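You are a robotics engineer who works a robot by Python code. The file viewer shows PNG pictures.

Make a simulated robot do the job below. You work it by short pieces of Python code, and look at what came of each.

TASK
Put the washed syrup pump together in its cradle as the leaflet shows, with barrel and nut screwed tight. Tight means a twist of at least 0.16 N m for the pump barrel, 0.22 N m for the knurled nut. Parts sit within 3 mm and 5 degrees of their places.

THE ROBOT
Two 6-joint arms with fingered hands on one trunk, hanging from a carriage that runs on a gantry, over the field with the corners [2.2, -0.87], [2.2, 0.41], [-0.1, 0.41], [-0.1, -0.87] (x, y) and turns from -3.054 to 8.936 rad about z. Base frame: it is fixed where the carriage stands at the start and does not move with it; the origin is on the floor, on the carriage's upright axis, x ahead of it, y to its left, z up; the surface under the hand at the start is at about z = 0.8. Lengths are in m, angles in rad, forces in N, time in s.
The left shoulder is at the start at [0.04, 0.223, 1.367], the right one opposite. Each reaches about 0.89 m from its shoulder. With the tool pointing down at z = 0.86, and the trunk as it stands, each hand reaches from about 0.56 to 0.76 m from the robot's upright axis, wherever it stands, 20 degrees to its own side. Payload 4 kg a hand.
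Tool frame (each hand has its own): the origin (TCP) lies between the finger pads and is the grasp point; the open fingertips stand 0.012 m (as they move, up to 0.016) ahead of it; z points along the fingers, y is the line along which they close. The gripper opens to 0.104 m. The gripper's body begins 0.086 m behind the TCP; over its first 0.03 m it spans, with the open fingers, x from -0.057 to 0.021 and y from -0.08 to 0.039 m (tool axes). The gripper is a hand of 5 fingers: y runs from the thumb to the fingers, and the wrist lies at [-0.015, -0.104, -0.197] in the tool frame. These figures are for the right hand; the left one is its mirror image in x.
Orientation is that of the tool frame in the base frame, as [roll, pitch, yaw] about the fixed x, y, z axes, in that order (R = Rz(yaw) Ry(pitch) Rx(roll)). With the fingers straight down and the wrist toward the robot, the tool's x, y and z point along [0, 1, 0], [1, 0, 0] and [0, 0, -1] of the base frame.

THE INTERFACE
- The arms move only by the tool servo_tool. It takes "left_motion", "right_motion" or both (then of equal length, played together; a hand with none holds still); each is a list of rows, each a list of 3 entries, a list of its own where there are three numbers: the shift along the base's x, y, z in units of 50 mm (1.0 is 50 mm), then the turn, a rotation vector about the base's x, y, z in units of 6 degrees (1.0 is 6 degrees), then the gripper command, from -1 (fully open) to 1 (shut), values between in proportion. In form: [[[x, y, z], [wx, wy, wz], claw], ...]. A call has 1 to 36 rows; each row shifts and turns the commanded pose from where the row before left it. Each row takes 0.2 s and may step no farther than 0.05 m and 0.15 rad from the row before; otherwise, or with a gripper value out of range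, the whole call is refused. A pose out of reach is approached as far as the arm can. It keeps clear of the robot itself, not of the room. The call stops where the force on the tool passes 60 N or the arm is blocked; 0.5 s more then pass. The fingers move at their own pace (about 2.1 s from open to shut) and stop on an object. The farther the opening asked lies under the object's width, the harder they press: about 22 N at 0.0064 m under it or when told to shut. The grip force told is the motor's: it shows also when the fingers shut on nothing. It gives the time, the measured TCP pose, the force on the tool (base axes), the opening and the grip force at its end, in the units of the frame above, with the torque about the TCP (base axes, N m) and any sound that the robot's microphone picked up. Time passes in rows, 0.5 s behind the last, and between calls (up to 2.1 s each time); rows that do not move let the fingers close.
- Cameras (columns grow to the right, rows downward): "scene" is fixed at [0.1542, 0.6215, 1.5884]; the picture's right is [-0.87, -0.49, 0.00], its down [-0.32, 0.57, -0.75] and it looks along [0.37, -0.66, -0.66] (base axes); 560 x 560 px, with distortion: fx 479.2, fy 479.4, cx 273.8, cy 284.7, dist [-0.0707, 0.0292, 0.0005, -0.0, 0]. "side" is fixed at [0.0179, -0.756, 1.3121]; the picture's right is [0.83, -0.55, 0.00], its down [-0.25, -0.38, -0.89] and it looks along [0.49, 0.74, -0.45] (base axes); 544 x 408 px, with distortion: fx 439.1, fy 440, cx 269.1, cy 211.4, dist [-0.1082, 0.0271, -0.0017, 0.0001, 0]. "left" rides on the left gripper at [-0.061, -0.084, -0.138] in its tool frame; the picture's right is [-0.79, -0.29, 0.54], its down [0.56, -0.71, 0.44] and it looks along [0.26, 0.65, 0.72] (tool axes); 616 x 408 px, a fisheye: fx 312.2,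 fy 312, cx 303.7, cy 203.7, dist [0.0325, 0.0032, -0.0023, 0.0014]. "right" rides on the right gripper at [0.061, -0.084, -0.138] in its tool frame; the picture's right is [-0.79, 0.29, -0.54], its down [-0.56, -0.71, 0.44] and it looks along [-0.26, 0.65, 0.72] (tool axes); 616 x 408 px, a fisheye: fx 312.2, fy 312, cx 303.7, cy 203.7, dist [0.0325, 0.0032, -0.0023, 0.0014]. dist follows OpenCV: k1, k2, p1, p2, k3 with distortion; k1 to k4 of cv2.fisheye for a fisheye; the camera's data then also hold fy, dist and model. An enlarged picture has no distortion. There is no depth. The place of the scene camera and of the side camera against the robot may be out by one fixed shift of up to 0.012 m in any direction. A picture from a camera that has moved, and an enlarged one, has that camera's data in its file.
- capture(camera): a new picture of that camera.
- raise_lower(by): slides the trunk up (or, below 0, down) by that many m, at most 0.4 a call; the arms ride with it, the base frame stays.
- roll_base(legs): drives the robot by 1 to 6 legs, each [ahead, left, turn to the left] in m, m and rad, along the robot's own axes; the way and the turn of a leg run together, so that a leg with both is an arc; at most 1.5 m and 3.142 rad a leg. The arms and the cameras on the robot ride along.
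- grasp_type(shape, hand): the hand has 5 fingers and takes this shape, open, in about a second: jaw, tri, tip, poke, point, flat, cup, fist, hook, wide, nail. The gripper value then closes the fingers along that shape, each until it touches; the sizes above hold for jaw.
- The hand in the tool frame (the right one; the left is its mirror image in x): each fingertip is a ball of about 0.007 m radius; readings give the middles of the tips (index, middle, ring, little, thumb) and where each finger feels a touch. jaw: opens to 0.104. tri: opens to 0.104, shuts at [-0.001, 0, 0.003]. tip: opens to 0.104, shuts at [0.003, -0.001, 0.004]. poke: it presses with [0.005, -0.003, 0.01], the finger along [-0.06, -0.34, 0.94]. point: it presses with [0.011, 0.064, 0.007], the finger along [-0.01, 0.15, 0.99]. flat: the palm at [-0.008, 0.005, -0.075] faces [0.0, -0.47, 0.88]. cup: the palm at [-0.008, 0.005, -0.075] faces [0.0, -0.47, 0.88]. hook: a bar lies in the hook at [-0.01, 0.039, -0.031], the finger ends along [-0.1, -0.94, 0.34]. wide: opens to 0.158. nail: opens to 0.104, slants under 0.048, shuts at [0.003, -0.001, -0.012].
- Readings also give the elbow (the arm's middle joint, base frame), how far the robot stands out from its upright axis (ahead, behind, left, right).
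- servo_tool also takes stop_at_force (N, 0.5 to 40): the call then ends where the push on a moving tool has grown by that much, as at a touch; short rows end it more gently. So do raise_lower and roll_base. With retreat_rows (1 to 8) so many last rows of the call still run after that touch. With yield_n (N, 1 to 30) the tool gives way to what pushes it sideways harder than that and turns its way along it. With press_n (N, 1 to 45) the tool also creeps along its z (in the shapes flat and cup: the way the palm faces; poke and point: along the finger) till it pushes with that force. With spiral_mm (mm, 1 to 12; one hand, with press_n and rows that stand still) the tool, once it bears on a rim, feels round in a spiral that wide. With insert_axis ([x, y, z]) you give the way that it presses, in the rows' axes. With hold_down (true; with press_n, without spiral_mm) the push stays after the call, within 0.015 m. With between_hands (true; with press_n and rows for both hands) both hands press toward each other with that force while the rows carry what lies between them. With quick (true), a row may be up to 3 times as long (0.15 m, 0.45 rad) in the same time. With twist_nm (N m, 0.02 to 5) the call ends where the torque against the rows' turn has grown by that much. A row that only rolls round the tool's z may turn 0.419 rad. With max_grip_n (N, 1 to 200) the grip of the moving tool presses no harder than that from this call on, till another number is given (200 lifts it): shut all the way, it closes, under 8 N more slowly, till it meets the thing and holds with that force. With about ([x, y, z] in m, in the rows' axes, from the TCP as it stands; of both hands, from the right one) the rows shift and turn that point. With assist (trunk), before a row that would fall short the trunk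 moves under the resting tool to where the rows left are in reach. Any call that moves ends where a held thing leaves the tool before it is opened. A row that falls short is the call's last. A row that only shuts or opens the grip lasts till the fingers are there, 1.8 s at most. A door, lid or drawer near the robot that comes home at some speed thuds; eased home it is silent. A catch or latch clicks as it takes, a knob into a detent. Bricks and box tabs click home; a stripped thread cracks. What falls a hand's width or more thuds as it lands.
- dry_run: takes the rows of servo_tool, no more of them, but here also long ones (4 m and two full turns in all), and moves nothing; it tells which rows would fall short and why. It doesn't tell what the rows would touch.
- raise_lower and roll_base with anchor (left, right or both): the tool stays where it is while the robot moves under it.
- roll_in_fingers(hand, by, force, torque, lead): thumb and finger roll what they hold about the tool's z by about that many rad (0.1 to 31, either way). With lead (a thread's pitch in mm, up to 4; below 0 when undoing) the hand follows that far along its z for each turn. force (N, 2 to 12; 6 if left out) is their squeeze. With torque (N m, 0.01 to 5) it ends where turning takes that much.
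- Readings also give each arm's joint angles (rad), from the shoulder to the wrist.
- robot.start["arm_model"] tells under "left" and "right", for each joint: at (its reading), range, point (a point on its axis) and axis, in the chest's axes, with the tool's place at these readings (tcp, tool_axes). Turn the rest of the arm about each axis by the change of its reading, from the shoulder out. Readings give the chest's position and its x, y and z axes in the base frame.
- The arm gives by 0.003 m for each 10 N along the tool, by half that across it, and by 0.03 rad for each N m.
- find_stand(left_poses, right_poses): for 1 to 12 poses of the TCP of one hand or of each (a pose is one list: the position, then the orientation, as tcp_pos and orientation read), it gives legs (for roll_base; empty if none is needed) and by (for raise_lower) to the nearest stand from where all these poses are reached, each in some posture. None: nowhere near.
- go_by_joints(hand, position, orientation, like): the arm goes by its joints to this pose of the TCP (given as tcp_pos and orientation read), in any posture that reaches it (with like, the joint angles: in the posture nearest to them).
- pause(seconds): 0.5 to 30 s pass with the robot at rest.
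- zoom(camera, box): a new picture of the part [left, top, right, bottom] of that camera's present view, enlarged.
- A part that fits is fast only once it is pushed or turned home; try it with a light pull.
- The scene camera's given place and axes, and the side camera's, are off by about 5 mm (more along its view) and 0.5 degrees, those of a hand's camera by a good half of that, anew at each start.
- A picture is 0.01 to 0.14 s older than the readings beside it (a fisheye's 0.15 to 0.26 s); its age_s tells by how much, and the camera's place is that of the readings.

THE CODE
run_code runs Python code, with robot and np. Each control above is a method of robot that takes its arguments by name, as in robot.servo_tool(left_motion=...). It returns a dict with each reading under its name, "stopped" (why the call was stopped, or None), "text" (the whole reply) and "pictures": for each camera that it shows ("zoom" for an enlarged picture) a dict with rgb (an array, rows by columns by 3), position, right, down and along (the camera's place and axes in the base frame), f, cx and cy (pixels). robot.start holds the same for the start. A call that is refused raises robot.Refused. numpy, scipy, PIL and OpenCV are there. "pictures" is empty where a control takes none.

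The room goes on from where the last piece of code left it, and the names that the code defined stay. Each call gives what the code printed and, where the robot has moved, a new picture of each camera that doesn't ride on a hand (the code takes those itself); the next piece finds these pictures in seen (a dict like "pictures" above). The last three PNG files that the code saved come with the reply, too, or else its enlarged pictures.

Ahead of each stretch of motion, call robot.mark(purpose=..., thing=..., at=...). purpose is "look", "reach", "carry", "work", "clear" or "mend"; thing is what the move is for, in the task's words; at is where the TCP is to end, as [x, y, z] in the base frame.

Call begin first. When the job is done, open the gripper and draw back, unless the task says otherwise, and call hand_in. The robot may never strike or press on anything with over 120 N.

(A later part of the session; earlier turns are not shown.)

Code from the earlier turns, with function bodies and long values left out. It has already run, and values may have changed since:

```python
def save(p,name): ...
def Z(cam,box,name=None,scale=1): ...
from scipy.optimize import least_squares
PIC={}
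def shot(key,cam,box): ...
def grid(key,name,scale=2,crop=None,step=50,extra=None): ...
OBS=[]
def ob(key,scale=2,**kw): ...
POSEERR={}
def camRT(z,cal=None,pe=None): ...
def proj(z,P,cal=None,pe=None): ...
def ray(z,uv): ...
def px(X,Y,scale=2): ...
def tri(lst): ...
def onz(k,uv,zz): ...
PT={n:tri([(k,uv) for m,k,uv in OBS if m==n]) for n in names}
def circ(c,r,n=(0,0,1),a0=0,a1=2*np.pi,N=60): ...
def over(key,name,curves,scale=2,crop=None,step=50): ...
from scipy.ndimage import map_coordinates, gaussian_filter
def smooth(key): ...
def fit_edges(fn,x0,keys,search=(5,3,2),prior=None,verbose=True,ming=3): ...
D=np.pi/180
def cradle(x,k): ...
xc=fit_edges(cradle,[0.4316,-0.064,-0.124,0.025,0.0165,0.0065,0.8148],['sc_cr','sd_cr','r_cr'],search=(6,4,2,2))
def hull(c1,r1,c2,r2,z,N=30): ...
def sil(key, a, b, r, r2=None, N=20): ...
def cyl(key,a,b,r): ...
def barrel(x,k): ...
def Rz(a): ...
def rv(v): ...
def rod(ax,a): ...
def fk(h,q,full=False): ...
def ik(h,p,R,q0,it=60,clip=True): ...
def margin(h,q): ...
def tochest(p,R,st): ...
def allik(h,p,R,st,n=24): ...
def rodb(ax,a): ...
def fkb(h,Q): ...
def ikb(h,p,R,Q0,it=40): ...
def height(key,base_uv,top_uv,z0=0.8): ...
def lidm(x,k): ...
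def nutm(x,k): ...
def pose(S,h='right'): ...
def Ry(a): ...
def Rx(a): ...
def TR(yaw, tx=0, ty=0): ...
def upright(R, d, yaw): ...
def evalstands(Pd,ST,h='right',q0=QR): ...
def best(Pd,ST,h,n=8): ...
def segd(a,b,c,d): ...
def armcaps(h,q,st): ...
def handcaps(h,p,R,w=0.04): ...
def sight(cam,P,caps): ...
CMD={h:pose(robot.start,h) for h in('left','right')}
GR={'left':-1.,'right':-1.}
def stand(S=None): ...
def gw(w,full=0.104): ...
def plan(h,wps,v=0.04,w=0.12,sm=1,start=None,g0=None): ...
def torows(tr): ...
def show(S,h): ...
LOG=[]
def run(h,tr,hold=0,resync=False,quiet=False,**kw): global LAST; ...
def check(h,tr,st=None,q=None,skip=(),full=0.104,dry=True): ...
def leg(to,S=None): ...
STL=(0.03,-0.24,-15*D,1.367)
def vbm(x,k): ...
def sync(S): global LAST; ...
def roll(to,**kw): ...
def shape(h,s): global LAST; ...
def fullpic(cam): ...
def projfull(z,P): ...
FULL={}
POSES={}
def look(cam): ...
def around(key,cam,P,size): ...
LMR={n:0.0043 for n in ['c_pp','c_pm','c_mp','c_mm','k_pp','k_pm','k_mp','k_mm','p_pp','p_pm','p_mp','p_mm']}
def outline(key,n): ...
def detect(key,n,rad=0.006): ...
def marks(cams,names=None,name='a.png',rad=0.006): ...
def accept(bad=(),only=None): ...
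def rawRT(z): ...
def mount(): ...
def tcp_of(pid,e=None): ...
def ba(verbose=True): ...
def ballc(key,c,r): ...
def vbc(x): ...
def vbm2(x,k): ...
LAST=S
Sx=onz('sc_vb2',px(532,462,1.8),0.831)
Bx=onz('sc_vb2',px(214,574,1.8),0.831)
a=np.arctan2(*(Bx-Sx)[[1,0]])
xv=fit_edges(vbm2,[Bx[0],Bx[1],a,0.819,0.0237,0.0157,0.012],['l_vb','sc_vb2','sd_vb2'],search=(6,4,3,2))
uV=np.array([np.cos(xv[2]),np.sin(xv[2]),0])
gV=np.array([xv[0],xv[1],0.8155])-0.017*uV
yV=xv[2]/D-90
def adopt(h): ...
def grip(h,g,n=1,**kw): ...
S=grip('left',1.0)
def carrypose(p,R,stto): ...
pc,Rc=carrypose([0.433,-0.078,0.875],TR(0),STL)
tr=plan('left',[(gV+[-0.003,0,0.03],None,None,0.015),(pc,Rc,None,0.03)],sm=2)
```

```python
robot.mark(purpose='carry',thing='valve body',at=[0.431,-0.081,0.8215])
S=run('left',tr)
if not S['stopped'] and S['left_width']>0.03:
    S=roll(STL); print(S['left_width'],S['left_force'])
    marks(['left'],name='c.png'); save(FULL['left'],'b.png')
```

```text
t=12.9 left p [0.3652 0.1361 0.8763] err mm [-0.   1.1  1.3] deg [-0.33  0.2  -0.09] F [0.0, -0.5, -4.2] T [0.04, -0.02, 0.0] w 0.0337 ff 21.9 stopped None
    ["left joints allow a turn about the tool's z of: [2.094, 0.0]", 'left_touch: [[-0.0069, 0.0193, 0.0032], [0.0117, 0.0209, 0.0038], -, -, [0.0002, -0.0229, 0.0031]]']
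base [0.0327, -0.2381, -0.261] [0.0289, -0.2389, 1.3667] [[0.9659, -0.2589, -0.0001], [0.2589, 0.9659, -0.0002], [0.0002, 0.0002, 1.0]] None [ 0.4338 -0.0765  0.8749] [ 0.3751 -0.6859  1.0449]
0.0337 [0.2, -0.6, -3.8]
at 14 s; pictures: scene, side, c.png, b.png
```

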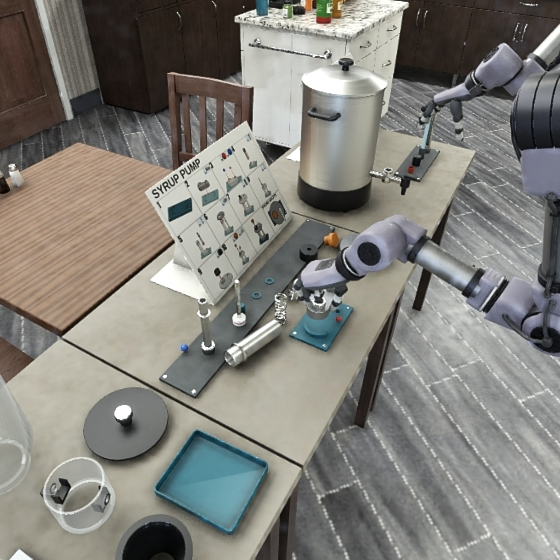

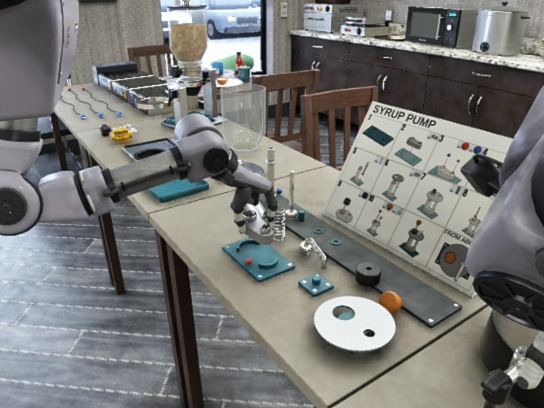

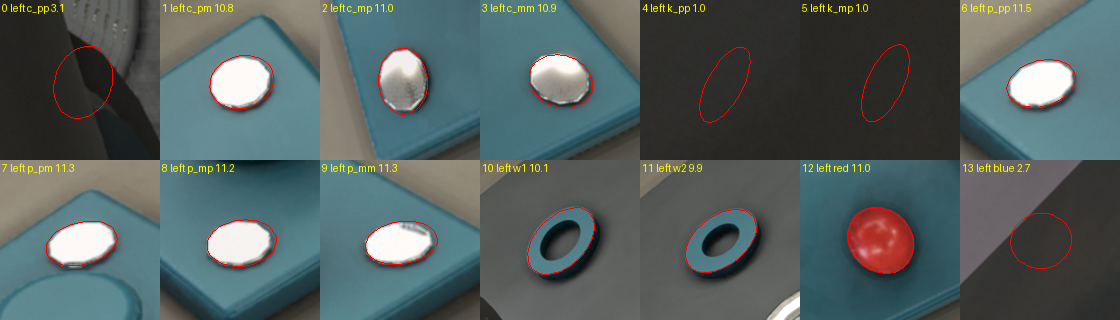

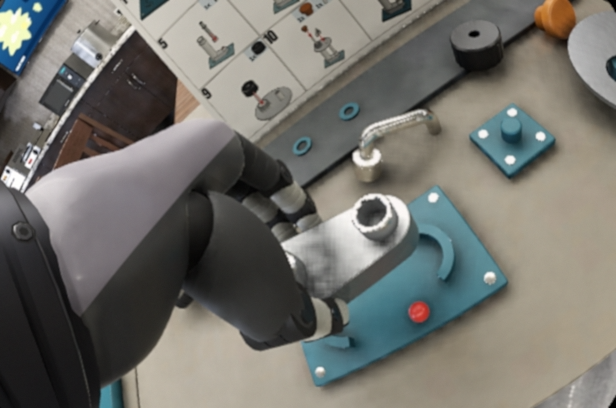

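```python
accept(bad=(0,4,5,13)); ba()
look('scene');look('side'); p,R=tcp_of(FULL['left']['pid'])
around('l_vb','left',p+[0,-0.025,0],170); around('sc_vb2','scene',p+[0,-0.005,-0.015],93); around('sd_vb2','side',p+[0,-0.005,-0.015],92)
Hl=hull([0,0],0.0236,[0,-0.06],0.0156,0)
def vbloc():
    return [Hl,Hl+[0,0,-0.0197],circ([0,0,0.0119],0.015),circ([0,-0.06,0.0119],0.010)]
def xf(x,C): return [c@rv(x[3:6]).T+x[:3] for c in C]
x0=np.r_[p+[0,0.0175,0.0032],0,0,0]
for k,n in zip(['l_vb','sc_vb2','sd_vb2'],'abc'): over(k,n+'.png',xf(x0,vbloc()))
```

```text
rms 0.59 shift c_pp mm [-0.45 -0.03  0.06] cradle [ 0.4305 -0.0903  0.8066]
  scene [-0.0014  0.0073  0.0064 -0.0073  0.0007 -0.0072]
  side [-0.0037  0.0002  0.0045 -0.0051  0.0054  0.0027]
  right [ 0.0024  0.0019 -0.0024  0.0031 -0.0053  0.0017]
  left [-0.0019  0.0022  0.0019  0.0027  0.0001  0.0017]
  left3 tcp [0.3955 0.1365 0.8779] -read [-0.1  0.8 -0.6] -cmd [-2.  -0.1 -0.1] [-0.07 -0.08 -0.13]
  left4 tcp [0.3962 0.1363 0.8781] -read [ 0.4  0.6 -0.7] -cmd [-1.4 -0.4  0.1] [-0.06 -0.11 -0.08]
  left5 tcp [ 0.4348 -0.0765  0.8747] -read [ 1.   0.  -0.2] -cmd [ 1.   0.  -0.2] [-0.    0.04 -0.04]
at 14 s; pictures: a.png, b.png, c.png
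```

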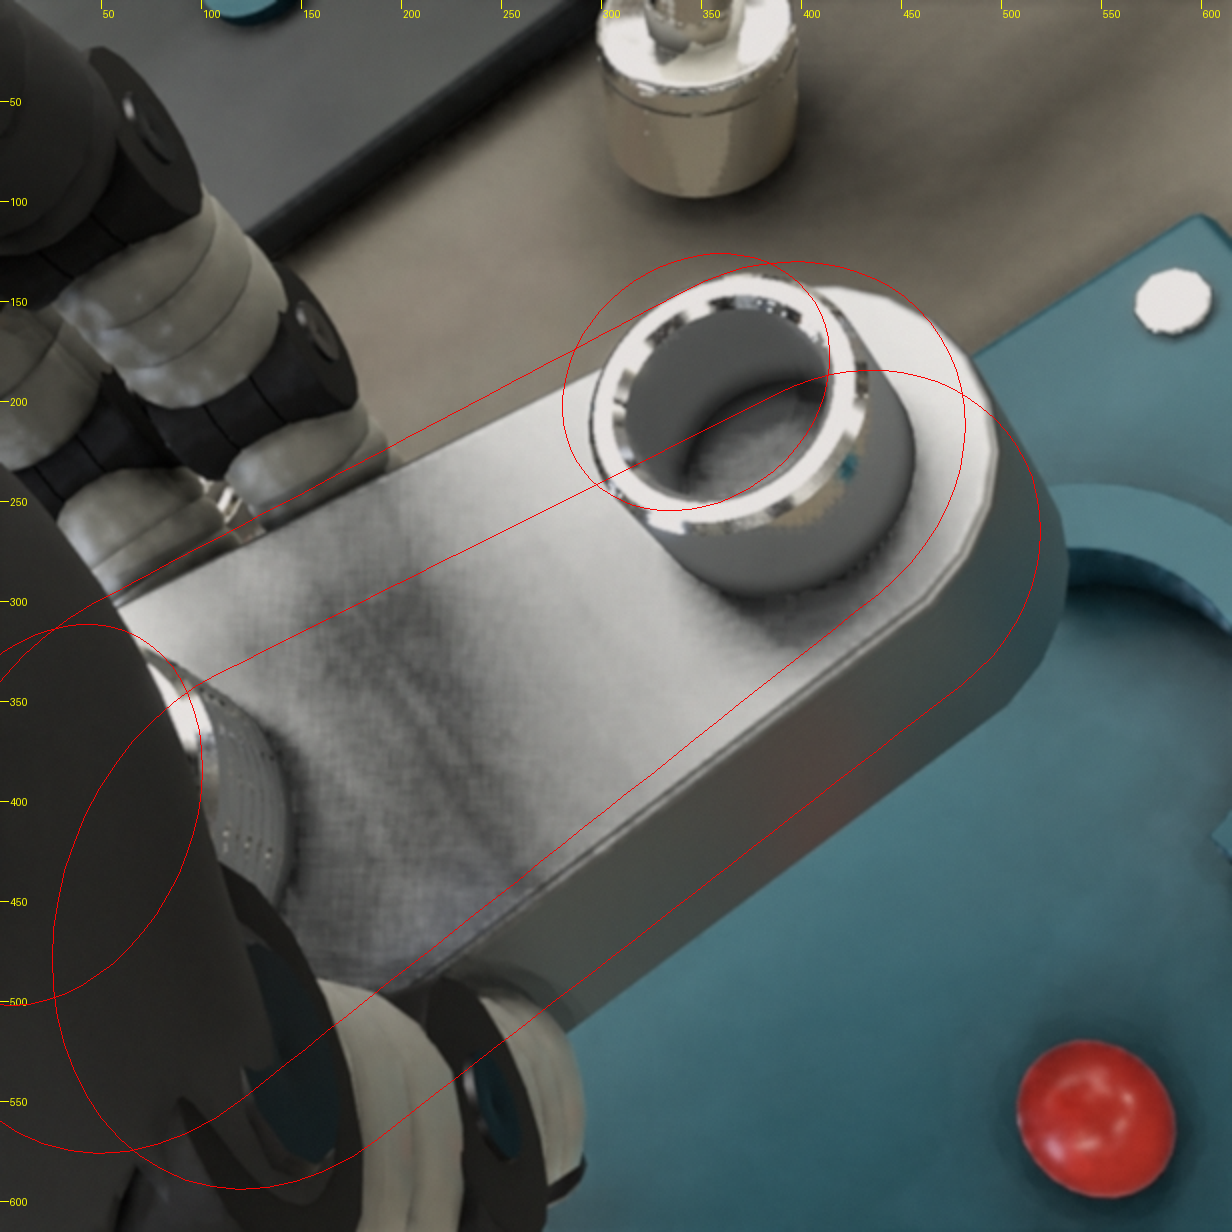

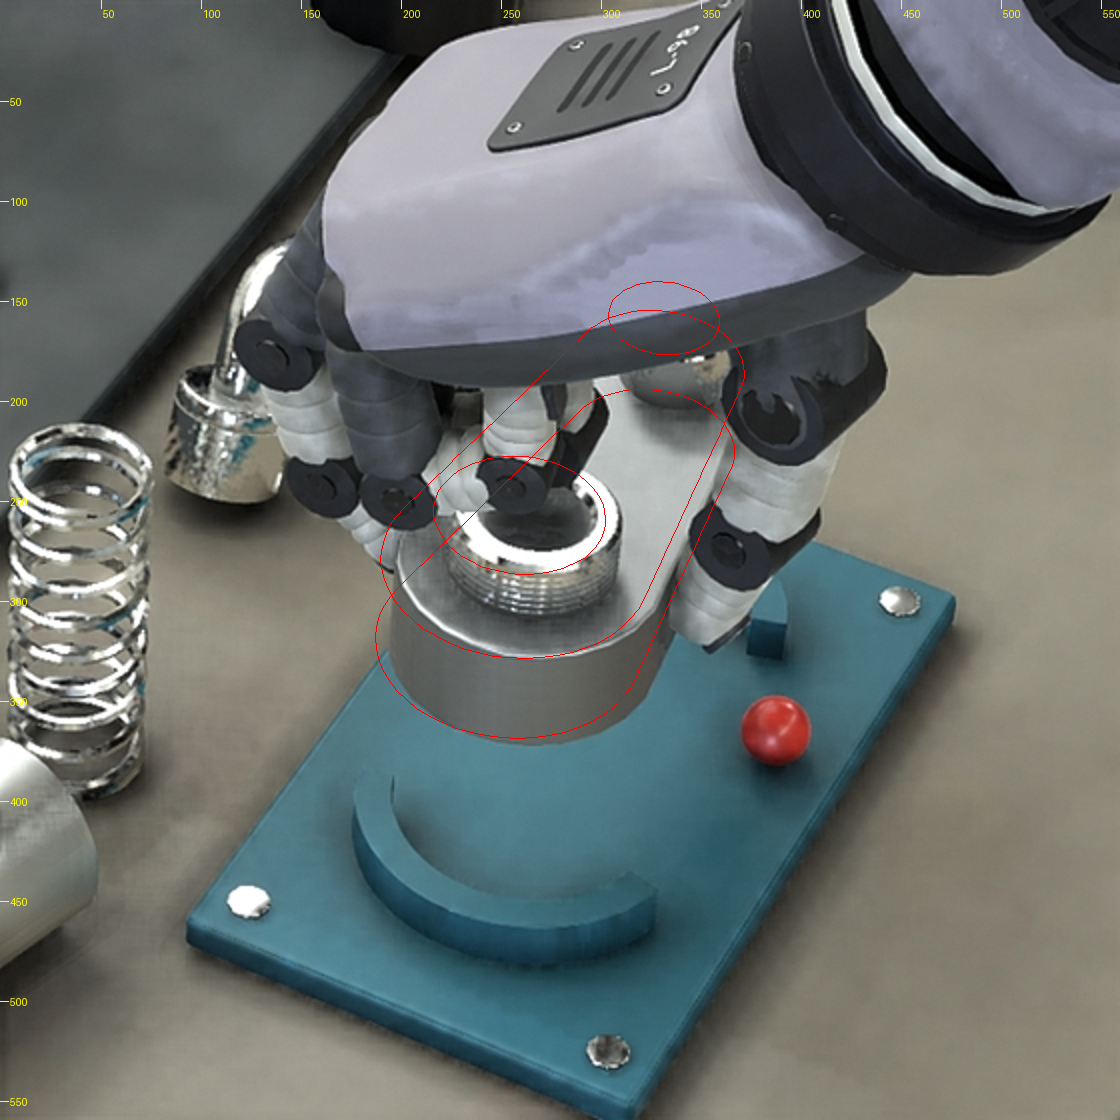

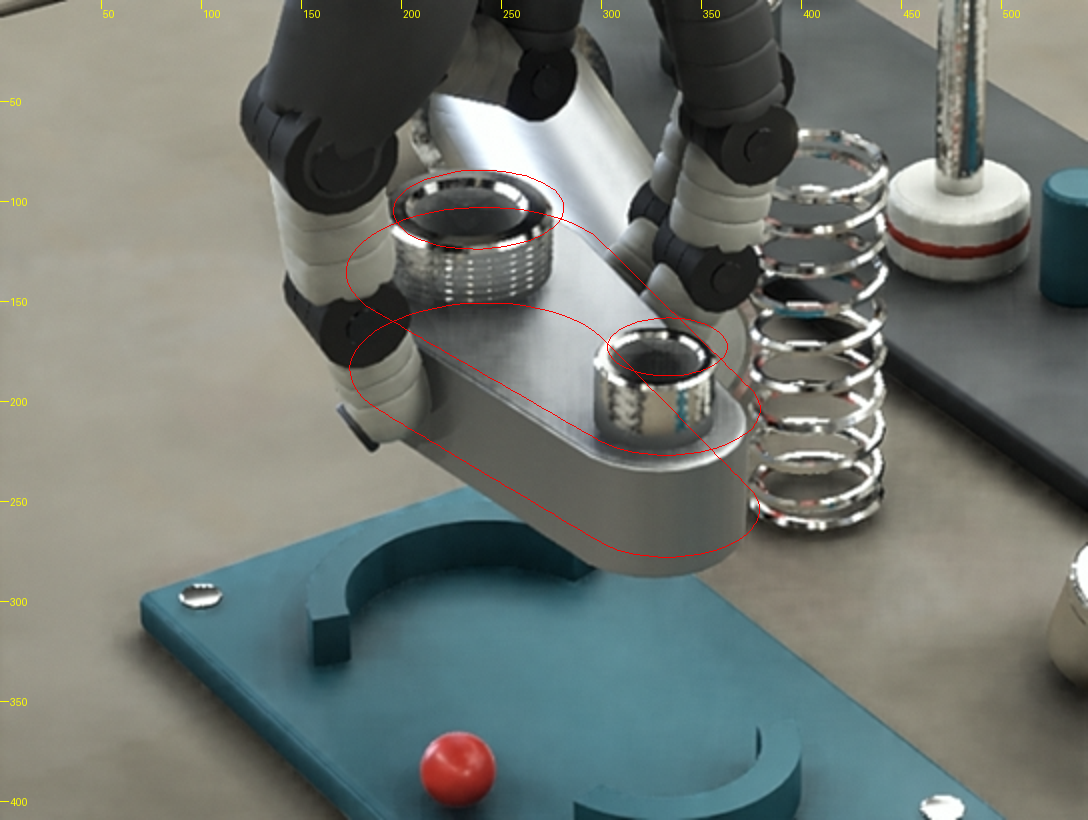

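```python
Sx=tri([('l_vb',px(728,404)),('sd_vb2',px(654,356))]); Bx=tri([('sc_vb2',px(536,514)),('sd_vb2',px(467,206))]); print(Sx,Bx)
def vb6(x,k):
    C=xf(x,vbloc()); T,Bo,cb,cs=C
    # hull order: 0:30 big arc, 30:58 x- flank, 58:88 small arc, 88: x+ flank
    if k=='l_vb': return [T[42:82],T[92:104],Bo[42:70],cs]
    if k=='sd_vb2': return [T[42:90],Bo[44:76],cs,cb[35:58]]
    return [T[2:28],Bo[6:28]]
x0=np.r_[Bx-[0,0,0.012],0,0,np.arctan2(*(Bx-Sx)[[1,0]])-np.pi/2]
xB=fit_edges(vb6,x0,['l_vb','sc_vb2','sd_vb2'],search=(7,5,3,2)); print(xB[3:]/D)
xc=fit_edges(cradle,xc+[-0.001,0,0,0,0,0,0.0006],['sc_cr','sd_cr','r_cr'],search=(4,2,2))
for k,n in zip(['l_vb','sc_vb2','sd_vb2'],'abc'): over(k,n+'.png',vb6(xB,k)+[(c,(0,255,0)) for c in cradle(xc,0)],scale=1.6)
```

```text
[ 0.4314 -0.1203  0.8896] [ 0.432  -0.0594  0.8911]
fit [ 0.4329 -0.0595  0.8776  0.0099  0.0306 -0.0123] med res 0.43 272
[ 0.565   1.7558 -0.7064]
fit [ 0.4306 -0.0643 -0.1243  0.0247  0.0167  0.0069  0.8154] med res 0.23 313
at 14 s; pictures: a.png, b.png, c.png
```

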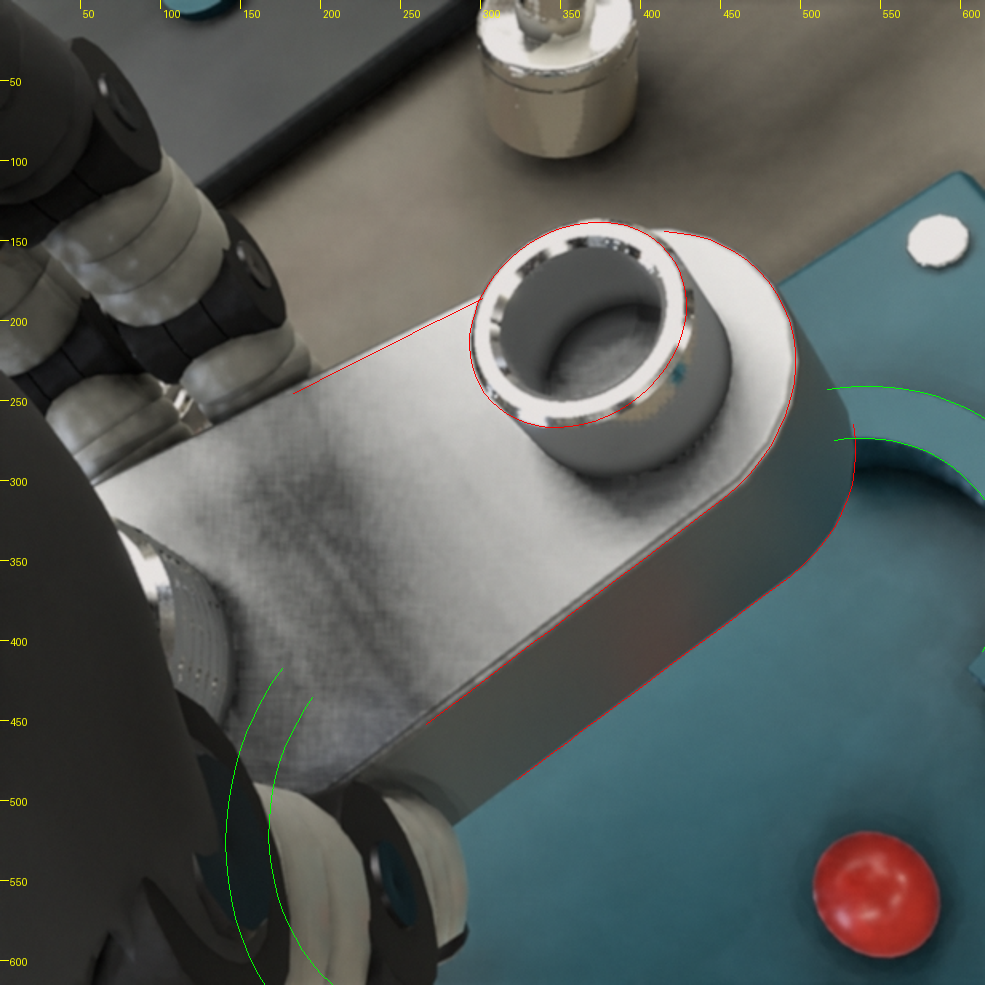

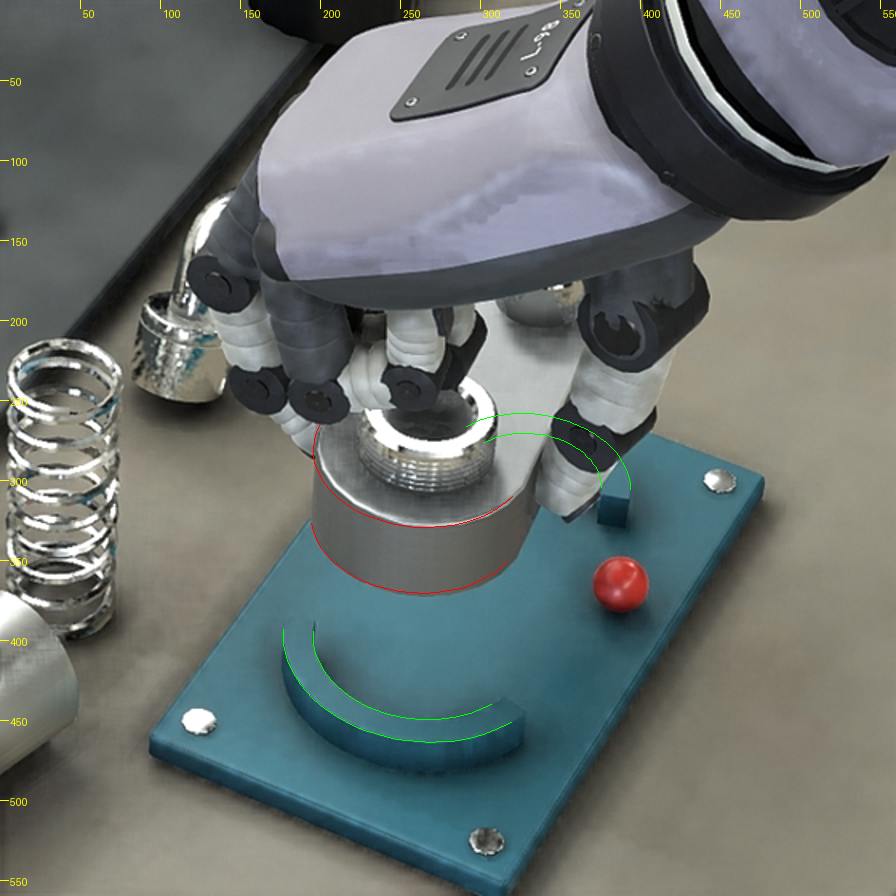

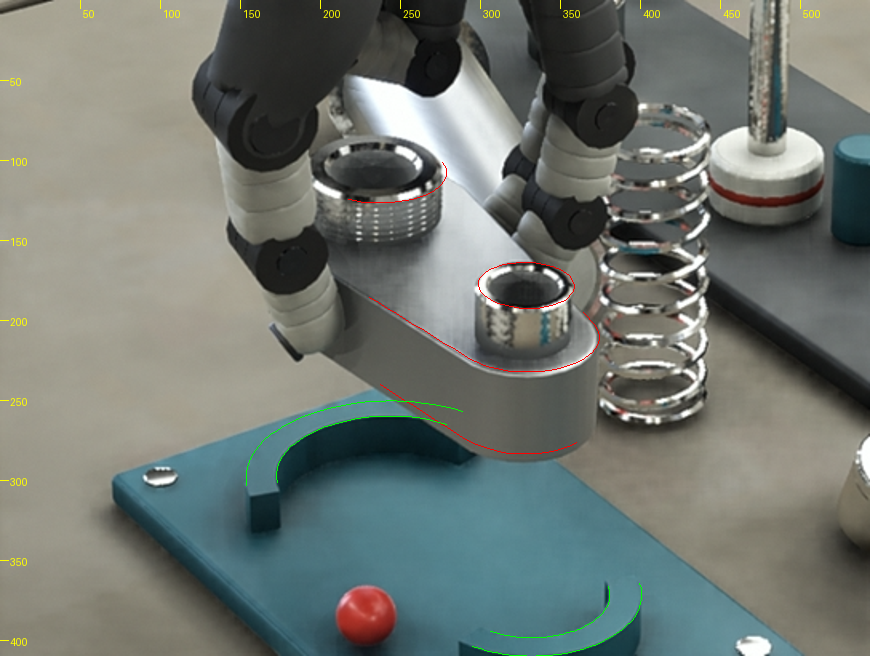

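```python
def place(h,po,Ro,pd,Rd_):
    p,R=CMD[h]; Q=Rd_@Ro.T; return np.array(pd)+Q@(p-np.array(po)),Q@R
adopt('left')
pt,Rt=place('left',[0.4324,-0.0597,0.8775],rv([0.01,0.015,-0.012]),[xc[0],xc[1],0.8405],np.eye(3)); print(pt)
tr=plan('left',[(pt,Rt,None)],v=0.012,sm=1); q=check('left',tr,dry=False)
S=run('left',tr,hold=1)
marks(['left'],names=['c_pm','c_mp','c_mm','p_pp','p_pm','p_mp','p_mm','w1','w2','red'],name='c.png'); accept(); ba()
look('scene');look('side'); p,R=tcp_of(FULL['left']['pid'])
around('l_vb','left',p+[0,-0.025,0],170); around('sc_vb2','scene',p+[0,-0.005,-0.01],93); around('sd_vb2','side',p+[0,-0.005,-0.01],92)
xB=fit_edges(vb6,[xc[0],xc[1],0.8405,0,0,0],['l_vb','sc_vb2','sd_vb2'],search=(8,6,4,3,2)); print(xB[3:]/D)
for k,n in zip(['l_vb','sd_vb2'],'ab'): over(k,n+'.png',vb6(xB,k)+[(c,(0,255,0)) for c in cradle(xc,0)],scale=1.6)
```

```text
[ 0.4332 -0.0811  0.8379]
rows 5 margin 0.23 sv 0.099 ikerr 0.0000 dq 0.04 q [-0.39 -0.17  0.    2.01 -0.29 -0.97  0.24] {'spring': (0.037, 'md1', 4), 'barrel': (0.059, 'lit', 5), 'table': (0.056, 'lit', 5)}
t=15.8 left p [ 0.432  -0.0816  0.8387] err mm [-1.2 -0.5  0.8] deg [ 0.12  0.12 -0.07] F [0.4, -0.3, -4.1] T [0.02, 0.0, -0.01] w 0.0333 ff 22.5 stopped None
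    ["left joints allow a turn about the tool's z of: [2.269, 0.0]", 'left_touch: [[-0.0066, 0.0192, 0.0041], [0.0115, 0.0206, 0.0033], -, -, [0.0008, -0.0235, 0.0024]]']
rms 0.68 shift c_pp mm [ 0.05 -0.35 -0.42] cradle [ 0.4305 -0.0907  0.8062]
  scene [-0.0011  0.0072  0.0067 -0.0075  0.0006 -0.0072]
  side [-0.0035  0.0007  0.0043 -0.005   0.0054  0.0026]
  right [ 0.0025  0.0022 -0.002   0.0031 -0.0053  0.0018]
  left [-0.0021  0.0019  0.0017  0.0021  0.0008  0.0014]
  left4 tcp [0.3962 0.1363 0.8777] -read [ 0.4  0.6 -1.1] -cmd [-1.4 -0.3 -0.3] [-0.05 -0.1  -0.07]
  left5 tcp [ 0.4348 -0.0767  0.874 ] -read [ 1.  -0.2 -0.9] -cmd [ 1.  -0.2 -0.9] [ 0.02  0.03 -0.02]
  left6 tcp [ 0.4325 -0.082   0.8407] -read [ 0.5 -0.4  2. ] -cmd [-0.6 -0.9  2.9] [ 0.1   0.14 -0.14]
fit [ 0.4297 -0.0635  0.8427  0.062  -0.0245  0.0273] med res 0.42 242
[ 3.5509 -1.4053  1.567 ]
at 16 s; pictures: scene, side, c.png, a.png, b.png
```

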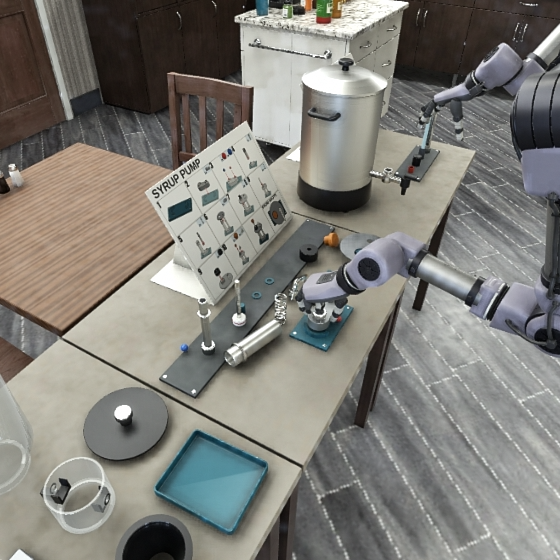

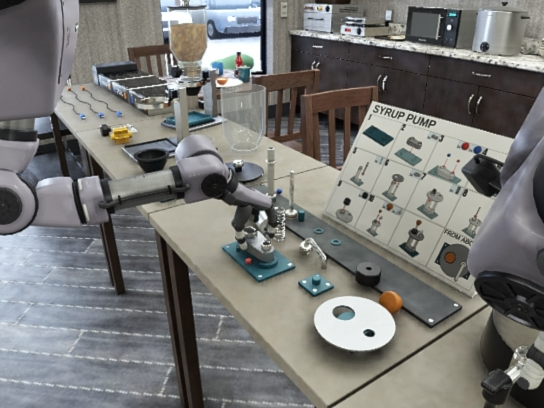

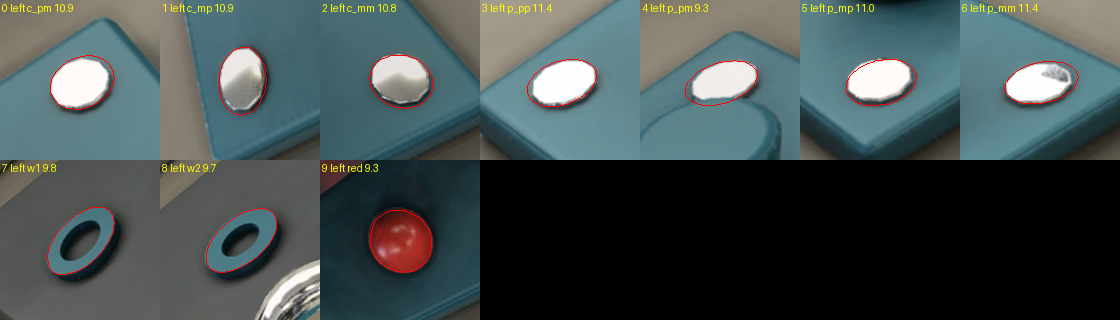

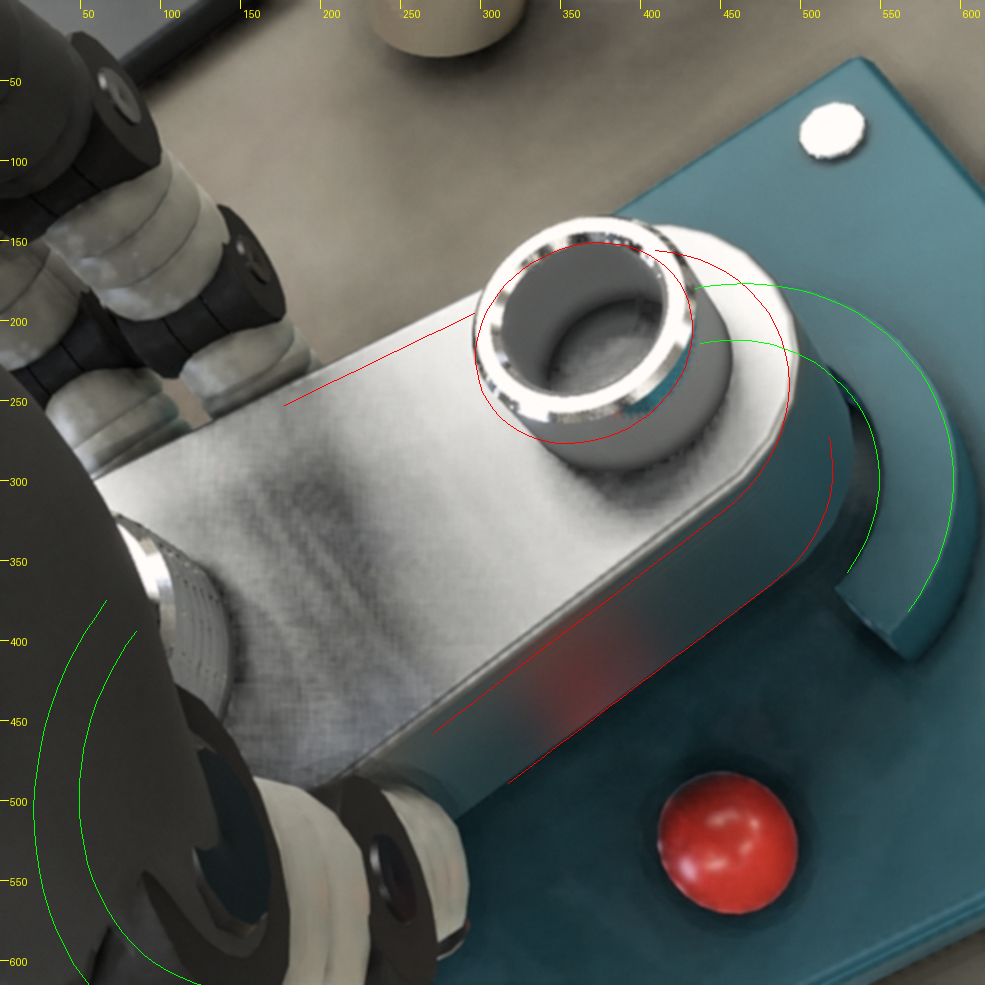

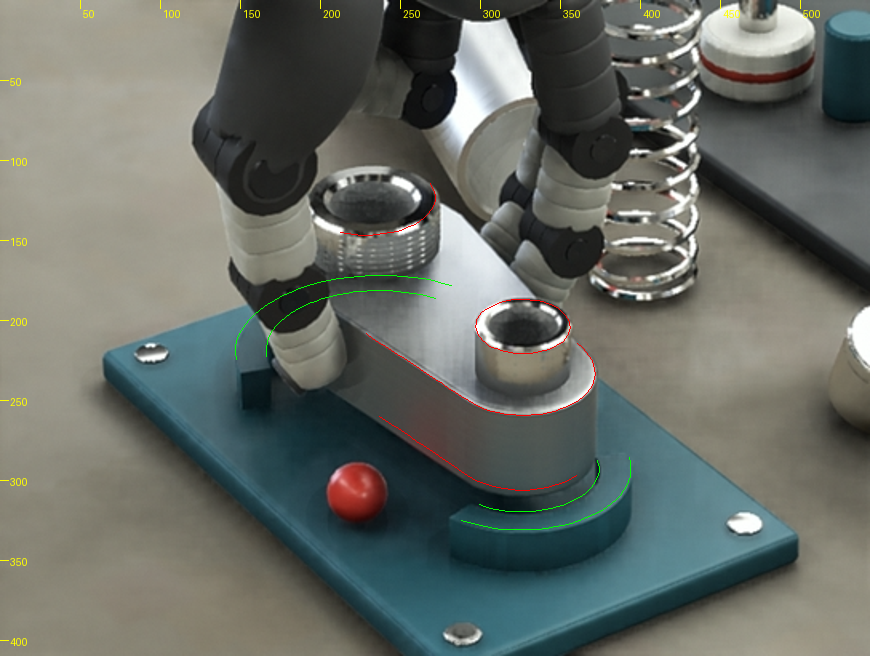

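```python
print([ (s['clock'],s['chest position'][2]) for s in LOG], PIC['l_vb']['age_s'])
def resect(pid,sp=0.01,sr=0.003):
    O=[o for o in OBS if PIC[o[1]].get('pid')==pid]
    def res(e): return np.concatenate([(proj(k,PT[n],pe={pid:e})[0]-uv)*(1/0.5) for n,k,uv in O]+[e[:3]/sp,e[3:]/sr])
    s=least_squares(res,np.zeros(6),x_scale=0.001,loss='soft_l1'); return s.x,np.round(s.fun[:-6]*0.5,1)
for pid in('left5','left6'): print(pid,resect(pid),POSES[pid]['z']['position'],POSES[pid]['z']['age_s'])
xB=fit_edges(vb6,[xc[0],xc[1],0.8405,0,0,0],['sc_vb2','sd_vb2'],search=(6,4,3,2),prior=[.01,.01,.01,.03,.01,.03]); print(xB[3:]/D)
for k,n in zip(['sc_vb2','sd_vb2'],'ab'): over(k,n+'.png',xf(xB,vbloc())+[(c,(0,255,0)) for c in cradle(xc,0)],scale=3,crop=(130,80,460,410))
```

```text
[(1.3, 1.367), (2.2, 1.367), (5.0, 1.367), (7.5, 1.367), (10.3, 1.367), (12.9, 1.367), (14.5, 1.3667), (15.8, 1.3667)] 0.205
left5 (array([-0.0007, -0.0009, -0.0006,  0.0029, -0.002 ,  0.0003]), array([ 0.2,  0.2,  0.2,  1.5,  0.1, -1.1,  0.1,  0.2, -0.2, -0.3, -0.7,  0.6,  0.2, -0.1, -0.2, -0.4,  0.8, -0. , -0.7, -0.1])) [ 0.3516 -0.1367  1.0125] 0.232
left6 (array([-0.0005,  0.0011,  0.0032, -0.0036, -0.    ,  0.0004]), array([-0.6,  2.3,  0.1, -0.1,  0.5, -0.4,  2.2,  0.5,  2.4, -0.4,  0.1, -1.5, -0.9,  1.4,  0.2,  0.5, -1.2, -0.4, -0.4, -0.1])) [ 0.3483 -0.1427  0.9751] 0.205
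fit [ 0.4297 -0.0647  0.8413  0.0317  0.0396  0.0044] med res 0.42 206
[1.8152 2.268  0.2502]
at 16 s; pictures: a.png, b.png
```

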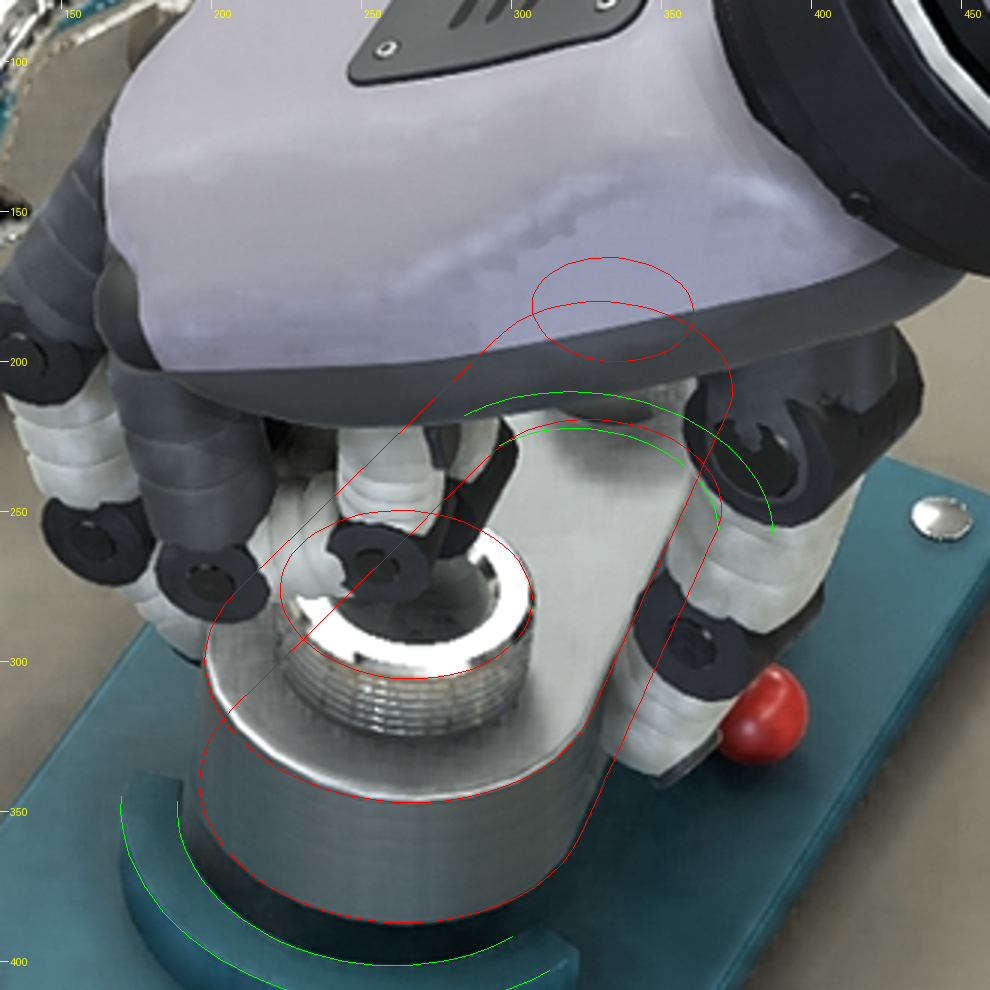

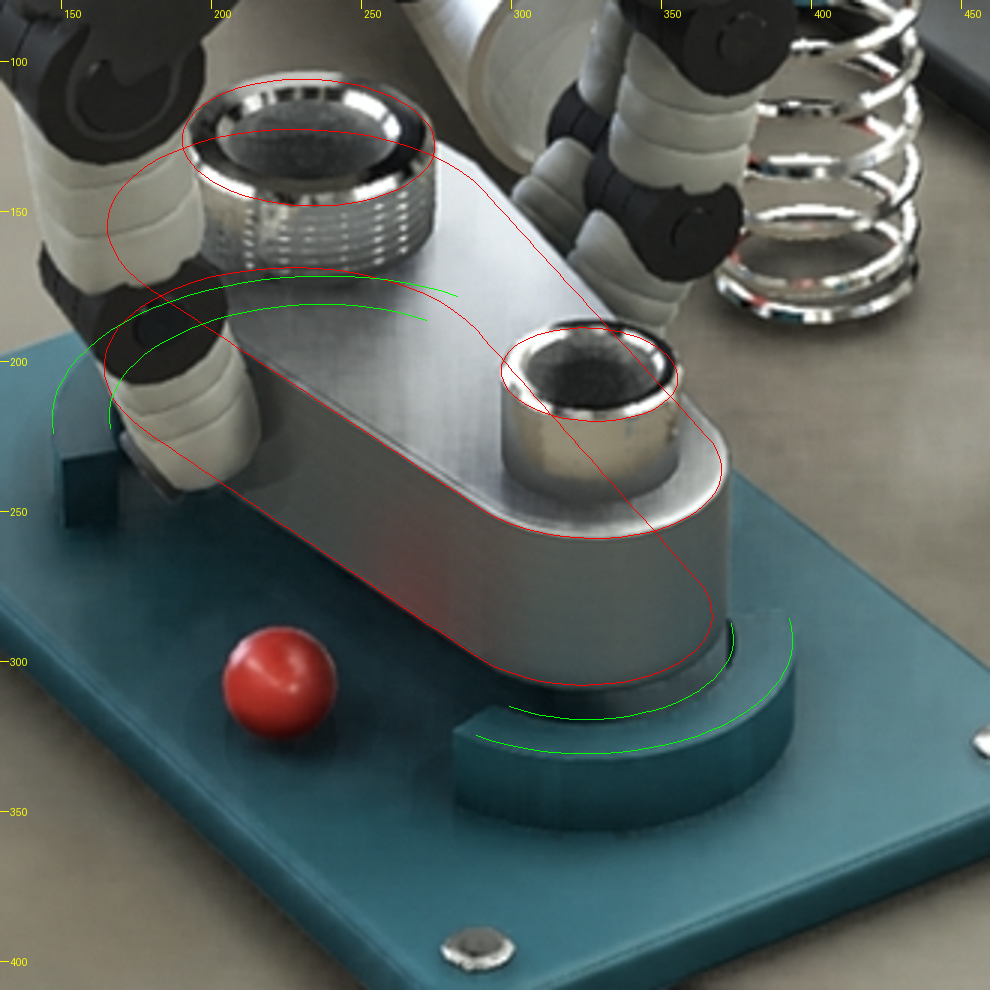

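```python
def drop(pid):
    OBS[:]=[o for o in OBS if PIC[o[1]].get('pid')!=pid]; POSEERR.pop(pid,None)
drop('left6'); drop('left5')
def rest(h,t=0.5):
    global LAST
    S=robot.pause(seconds=t); LAST=S; LOG.append(S); show(S,h); return S
for n in LMR:
    if n[0] in 'ckp': LMR[n]=0.0040
_det=detect
def detect(key,n,rad=0.006):
    r=_det(key,n,rad)
    if r is None: return r
    c,s,o,sc=r; im=smooth(key); m=o[:-1].mean(0); base=o-m; x=np.array([0,0,1.])
    t=np.gradient(o,axis=0); t/=np.linalg.norm(t,axis=1)[:,None]; nn=np.c_[-t[:,1],t[:,0]]
    for S_ in (max(2,sc*0.18),max(1.5,sc*0.1)):
        uv=m+x[:2]+base*x[2]; ss=np.arange(-S_-.5,S_+.51,.25); P=uv[:,None,:]+ss[None,:,None]*nn[:,None,:]
        v=np.stack([map_coordinates(im[...,ch],[P[...,1],P[...,0]],order=1,mode='nearest') for ch in range(3)],-1)
        g=np.linalg.norm(v[:,4:]-v[:,:-4],axis=-1); j=g.argmax(1); q=uv+ss[2:-2][j][:,None]*nn
        x=least_squares(lambda x:((m+x[:2]+base*x[2]-q)*nn).sum(1),x,loss='cauchy',f_scale=max(0.4,sc*0.03)).x
    return c+x[:2],s,m+x[:2]+base*x[2],sc
rest('left')
marks(['left'],names=['c_pm','c_mp','c_mm','p_pp','p_mp','p_mm','w1','w2','red'],name='c.png'); accept(); ba()
look('scene');look('side'); p,R=tcp_of(FULL['left']['pid'])
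around('l_vb','left',p+[0,-0.025,0],170); around('sc_vb2','scene',p+[0,-0.005,-0.01],93); around('sd_vb2','side',p+[0,-0.005,-0.01],92)
xc=fit_edges(cradle,xc,['sc_cr','sd_cr','r_cr'],search=(4,2,2))
xB=fit_edges(vb6,[xc[0],xc[1],0.8405,0.01,0,0],['l_vb','sc_vb2','sd_vb2'],search=(12,8,6,4,3,2)); print(xB[3:]/D)
for k,n in zip(['l_vb','sd_vb2'],'ab'): over(k,n+'.png',xf(xB,vbloc())+[(c,(0,255,0)) for c in cradle(xc,0)],scale=1.8)
```

```text
t=16.3 left p [ 0.4318 -0.0817  0.8389] err mm [-1.4 -0.6  1. ] deg [ 0.12  0.06 -0.07] F [-0.3, -0.5, -4.3] T [0.0, 0.01, 0.01] w 0.0333 ff 21.8 stopped None
    ['left_mean force: [-0.3, 0.23, -4.17]', 'left_touch: [[-0.0057, 0.019, 0.0044], [0.0105, 0.0205, 0.005], -, -, [0.0014, -0.0235, 0.0028]]']
rms 0.58 shift c_pp mm [0.52 0.58 0.53] cradle [ 0.4311 -0.0901  0.8067]
  scene [-0.0015  0.0072  0.0067 -0.0073  0.0003 -0.0077]
  side [-0.0026 -0.0001  0.0052 -0.0051  0.0046  0.0023]
  right [ 0.0024  0.0013 -0.0019  0.0037 -0.0055  0.0016]
  left [-0.0028  0.0024  0.0025  0.0025  0.0015  0.0002]
  left3 tcp [0.3956 0.1364 0.8779] -read [-0.   0.7 -0.6] -cmd [-2.  -0.2 -0.1] [-0.08 -0.08 -0.11]
  left4 tcp [0.3962 0.1362 0.8781] -read [ 0.4  0.5 -0.7] -cmd [-1.4 -0.4  0.1] [-0.07 -0.11 -0.07]
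  left7 tcp [ 0.4324 -0.0822  0.8383] -read [ 0.6 -0.5 -0.6] -cmd [-0.8 -1.1  0.5] [ 0.15  0.1  -0.15]
fit [ 0.4312 -0.0641 -0.1241  0.0247  0.0167  0.0069  0.8155] med res 0.24 313
fit [ 0.4306 -0.0646  0.8411  0.0231  0.0189  0.0048] med res 0.52 323
[1.3249 1.0814 0.2744]
at 16 s; pictures: scene, side, c.png, a.png, b.png
```

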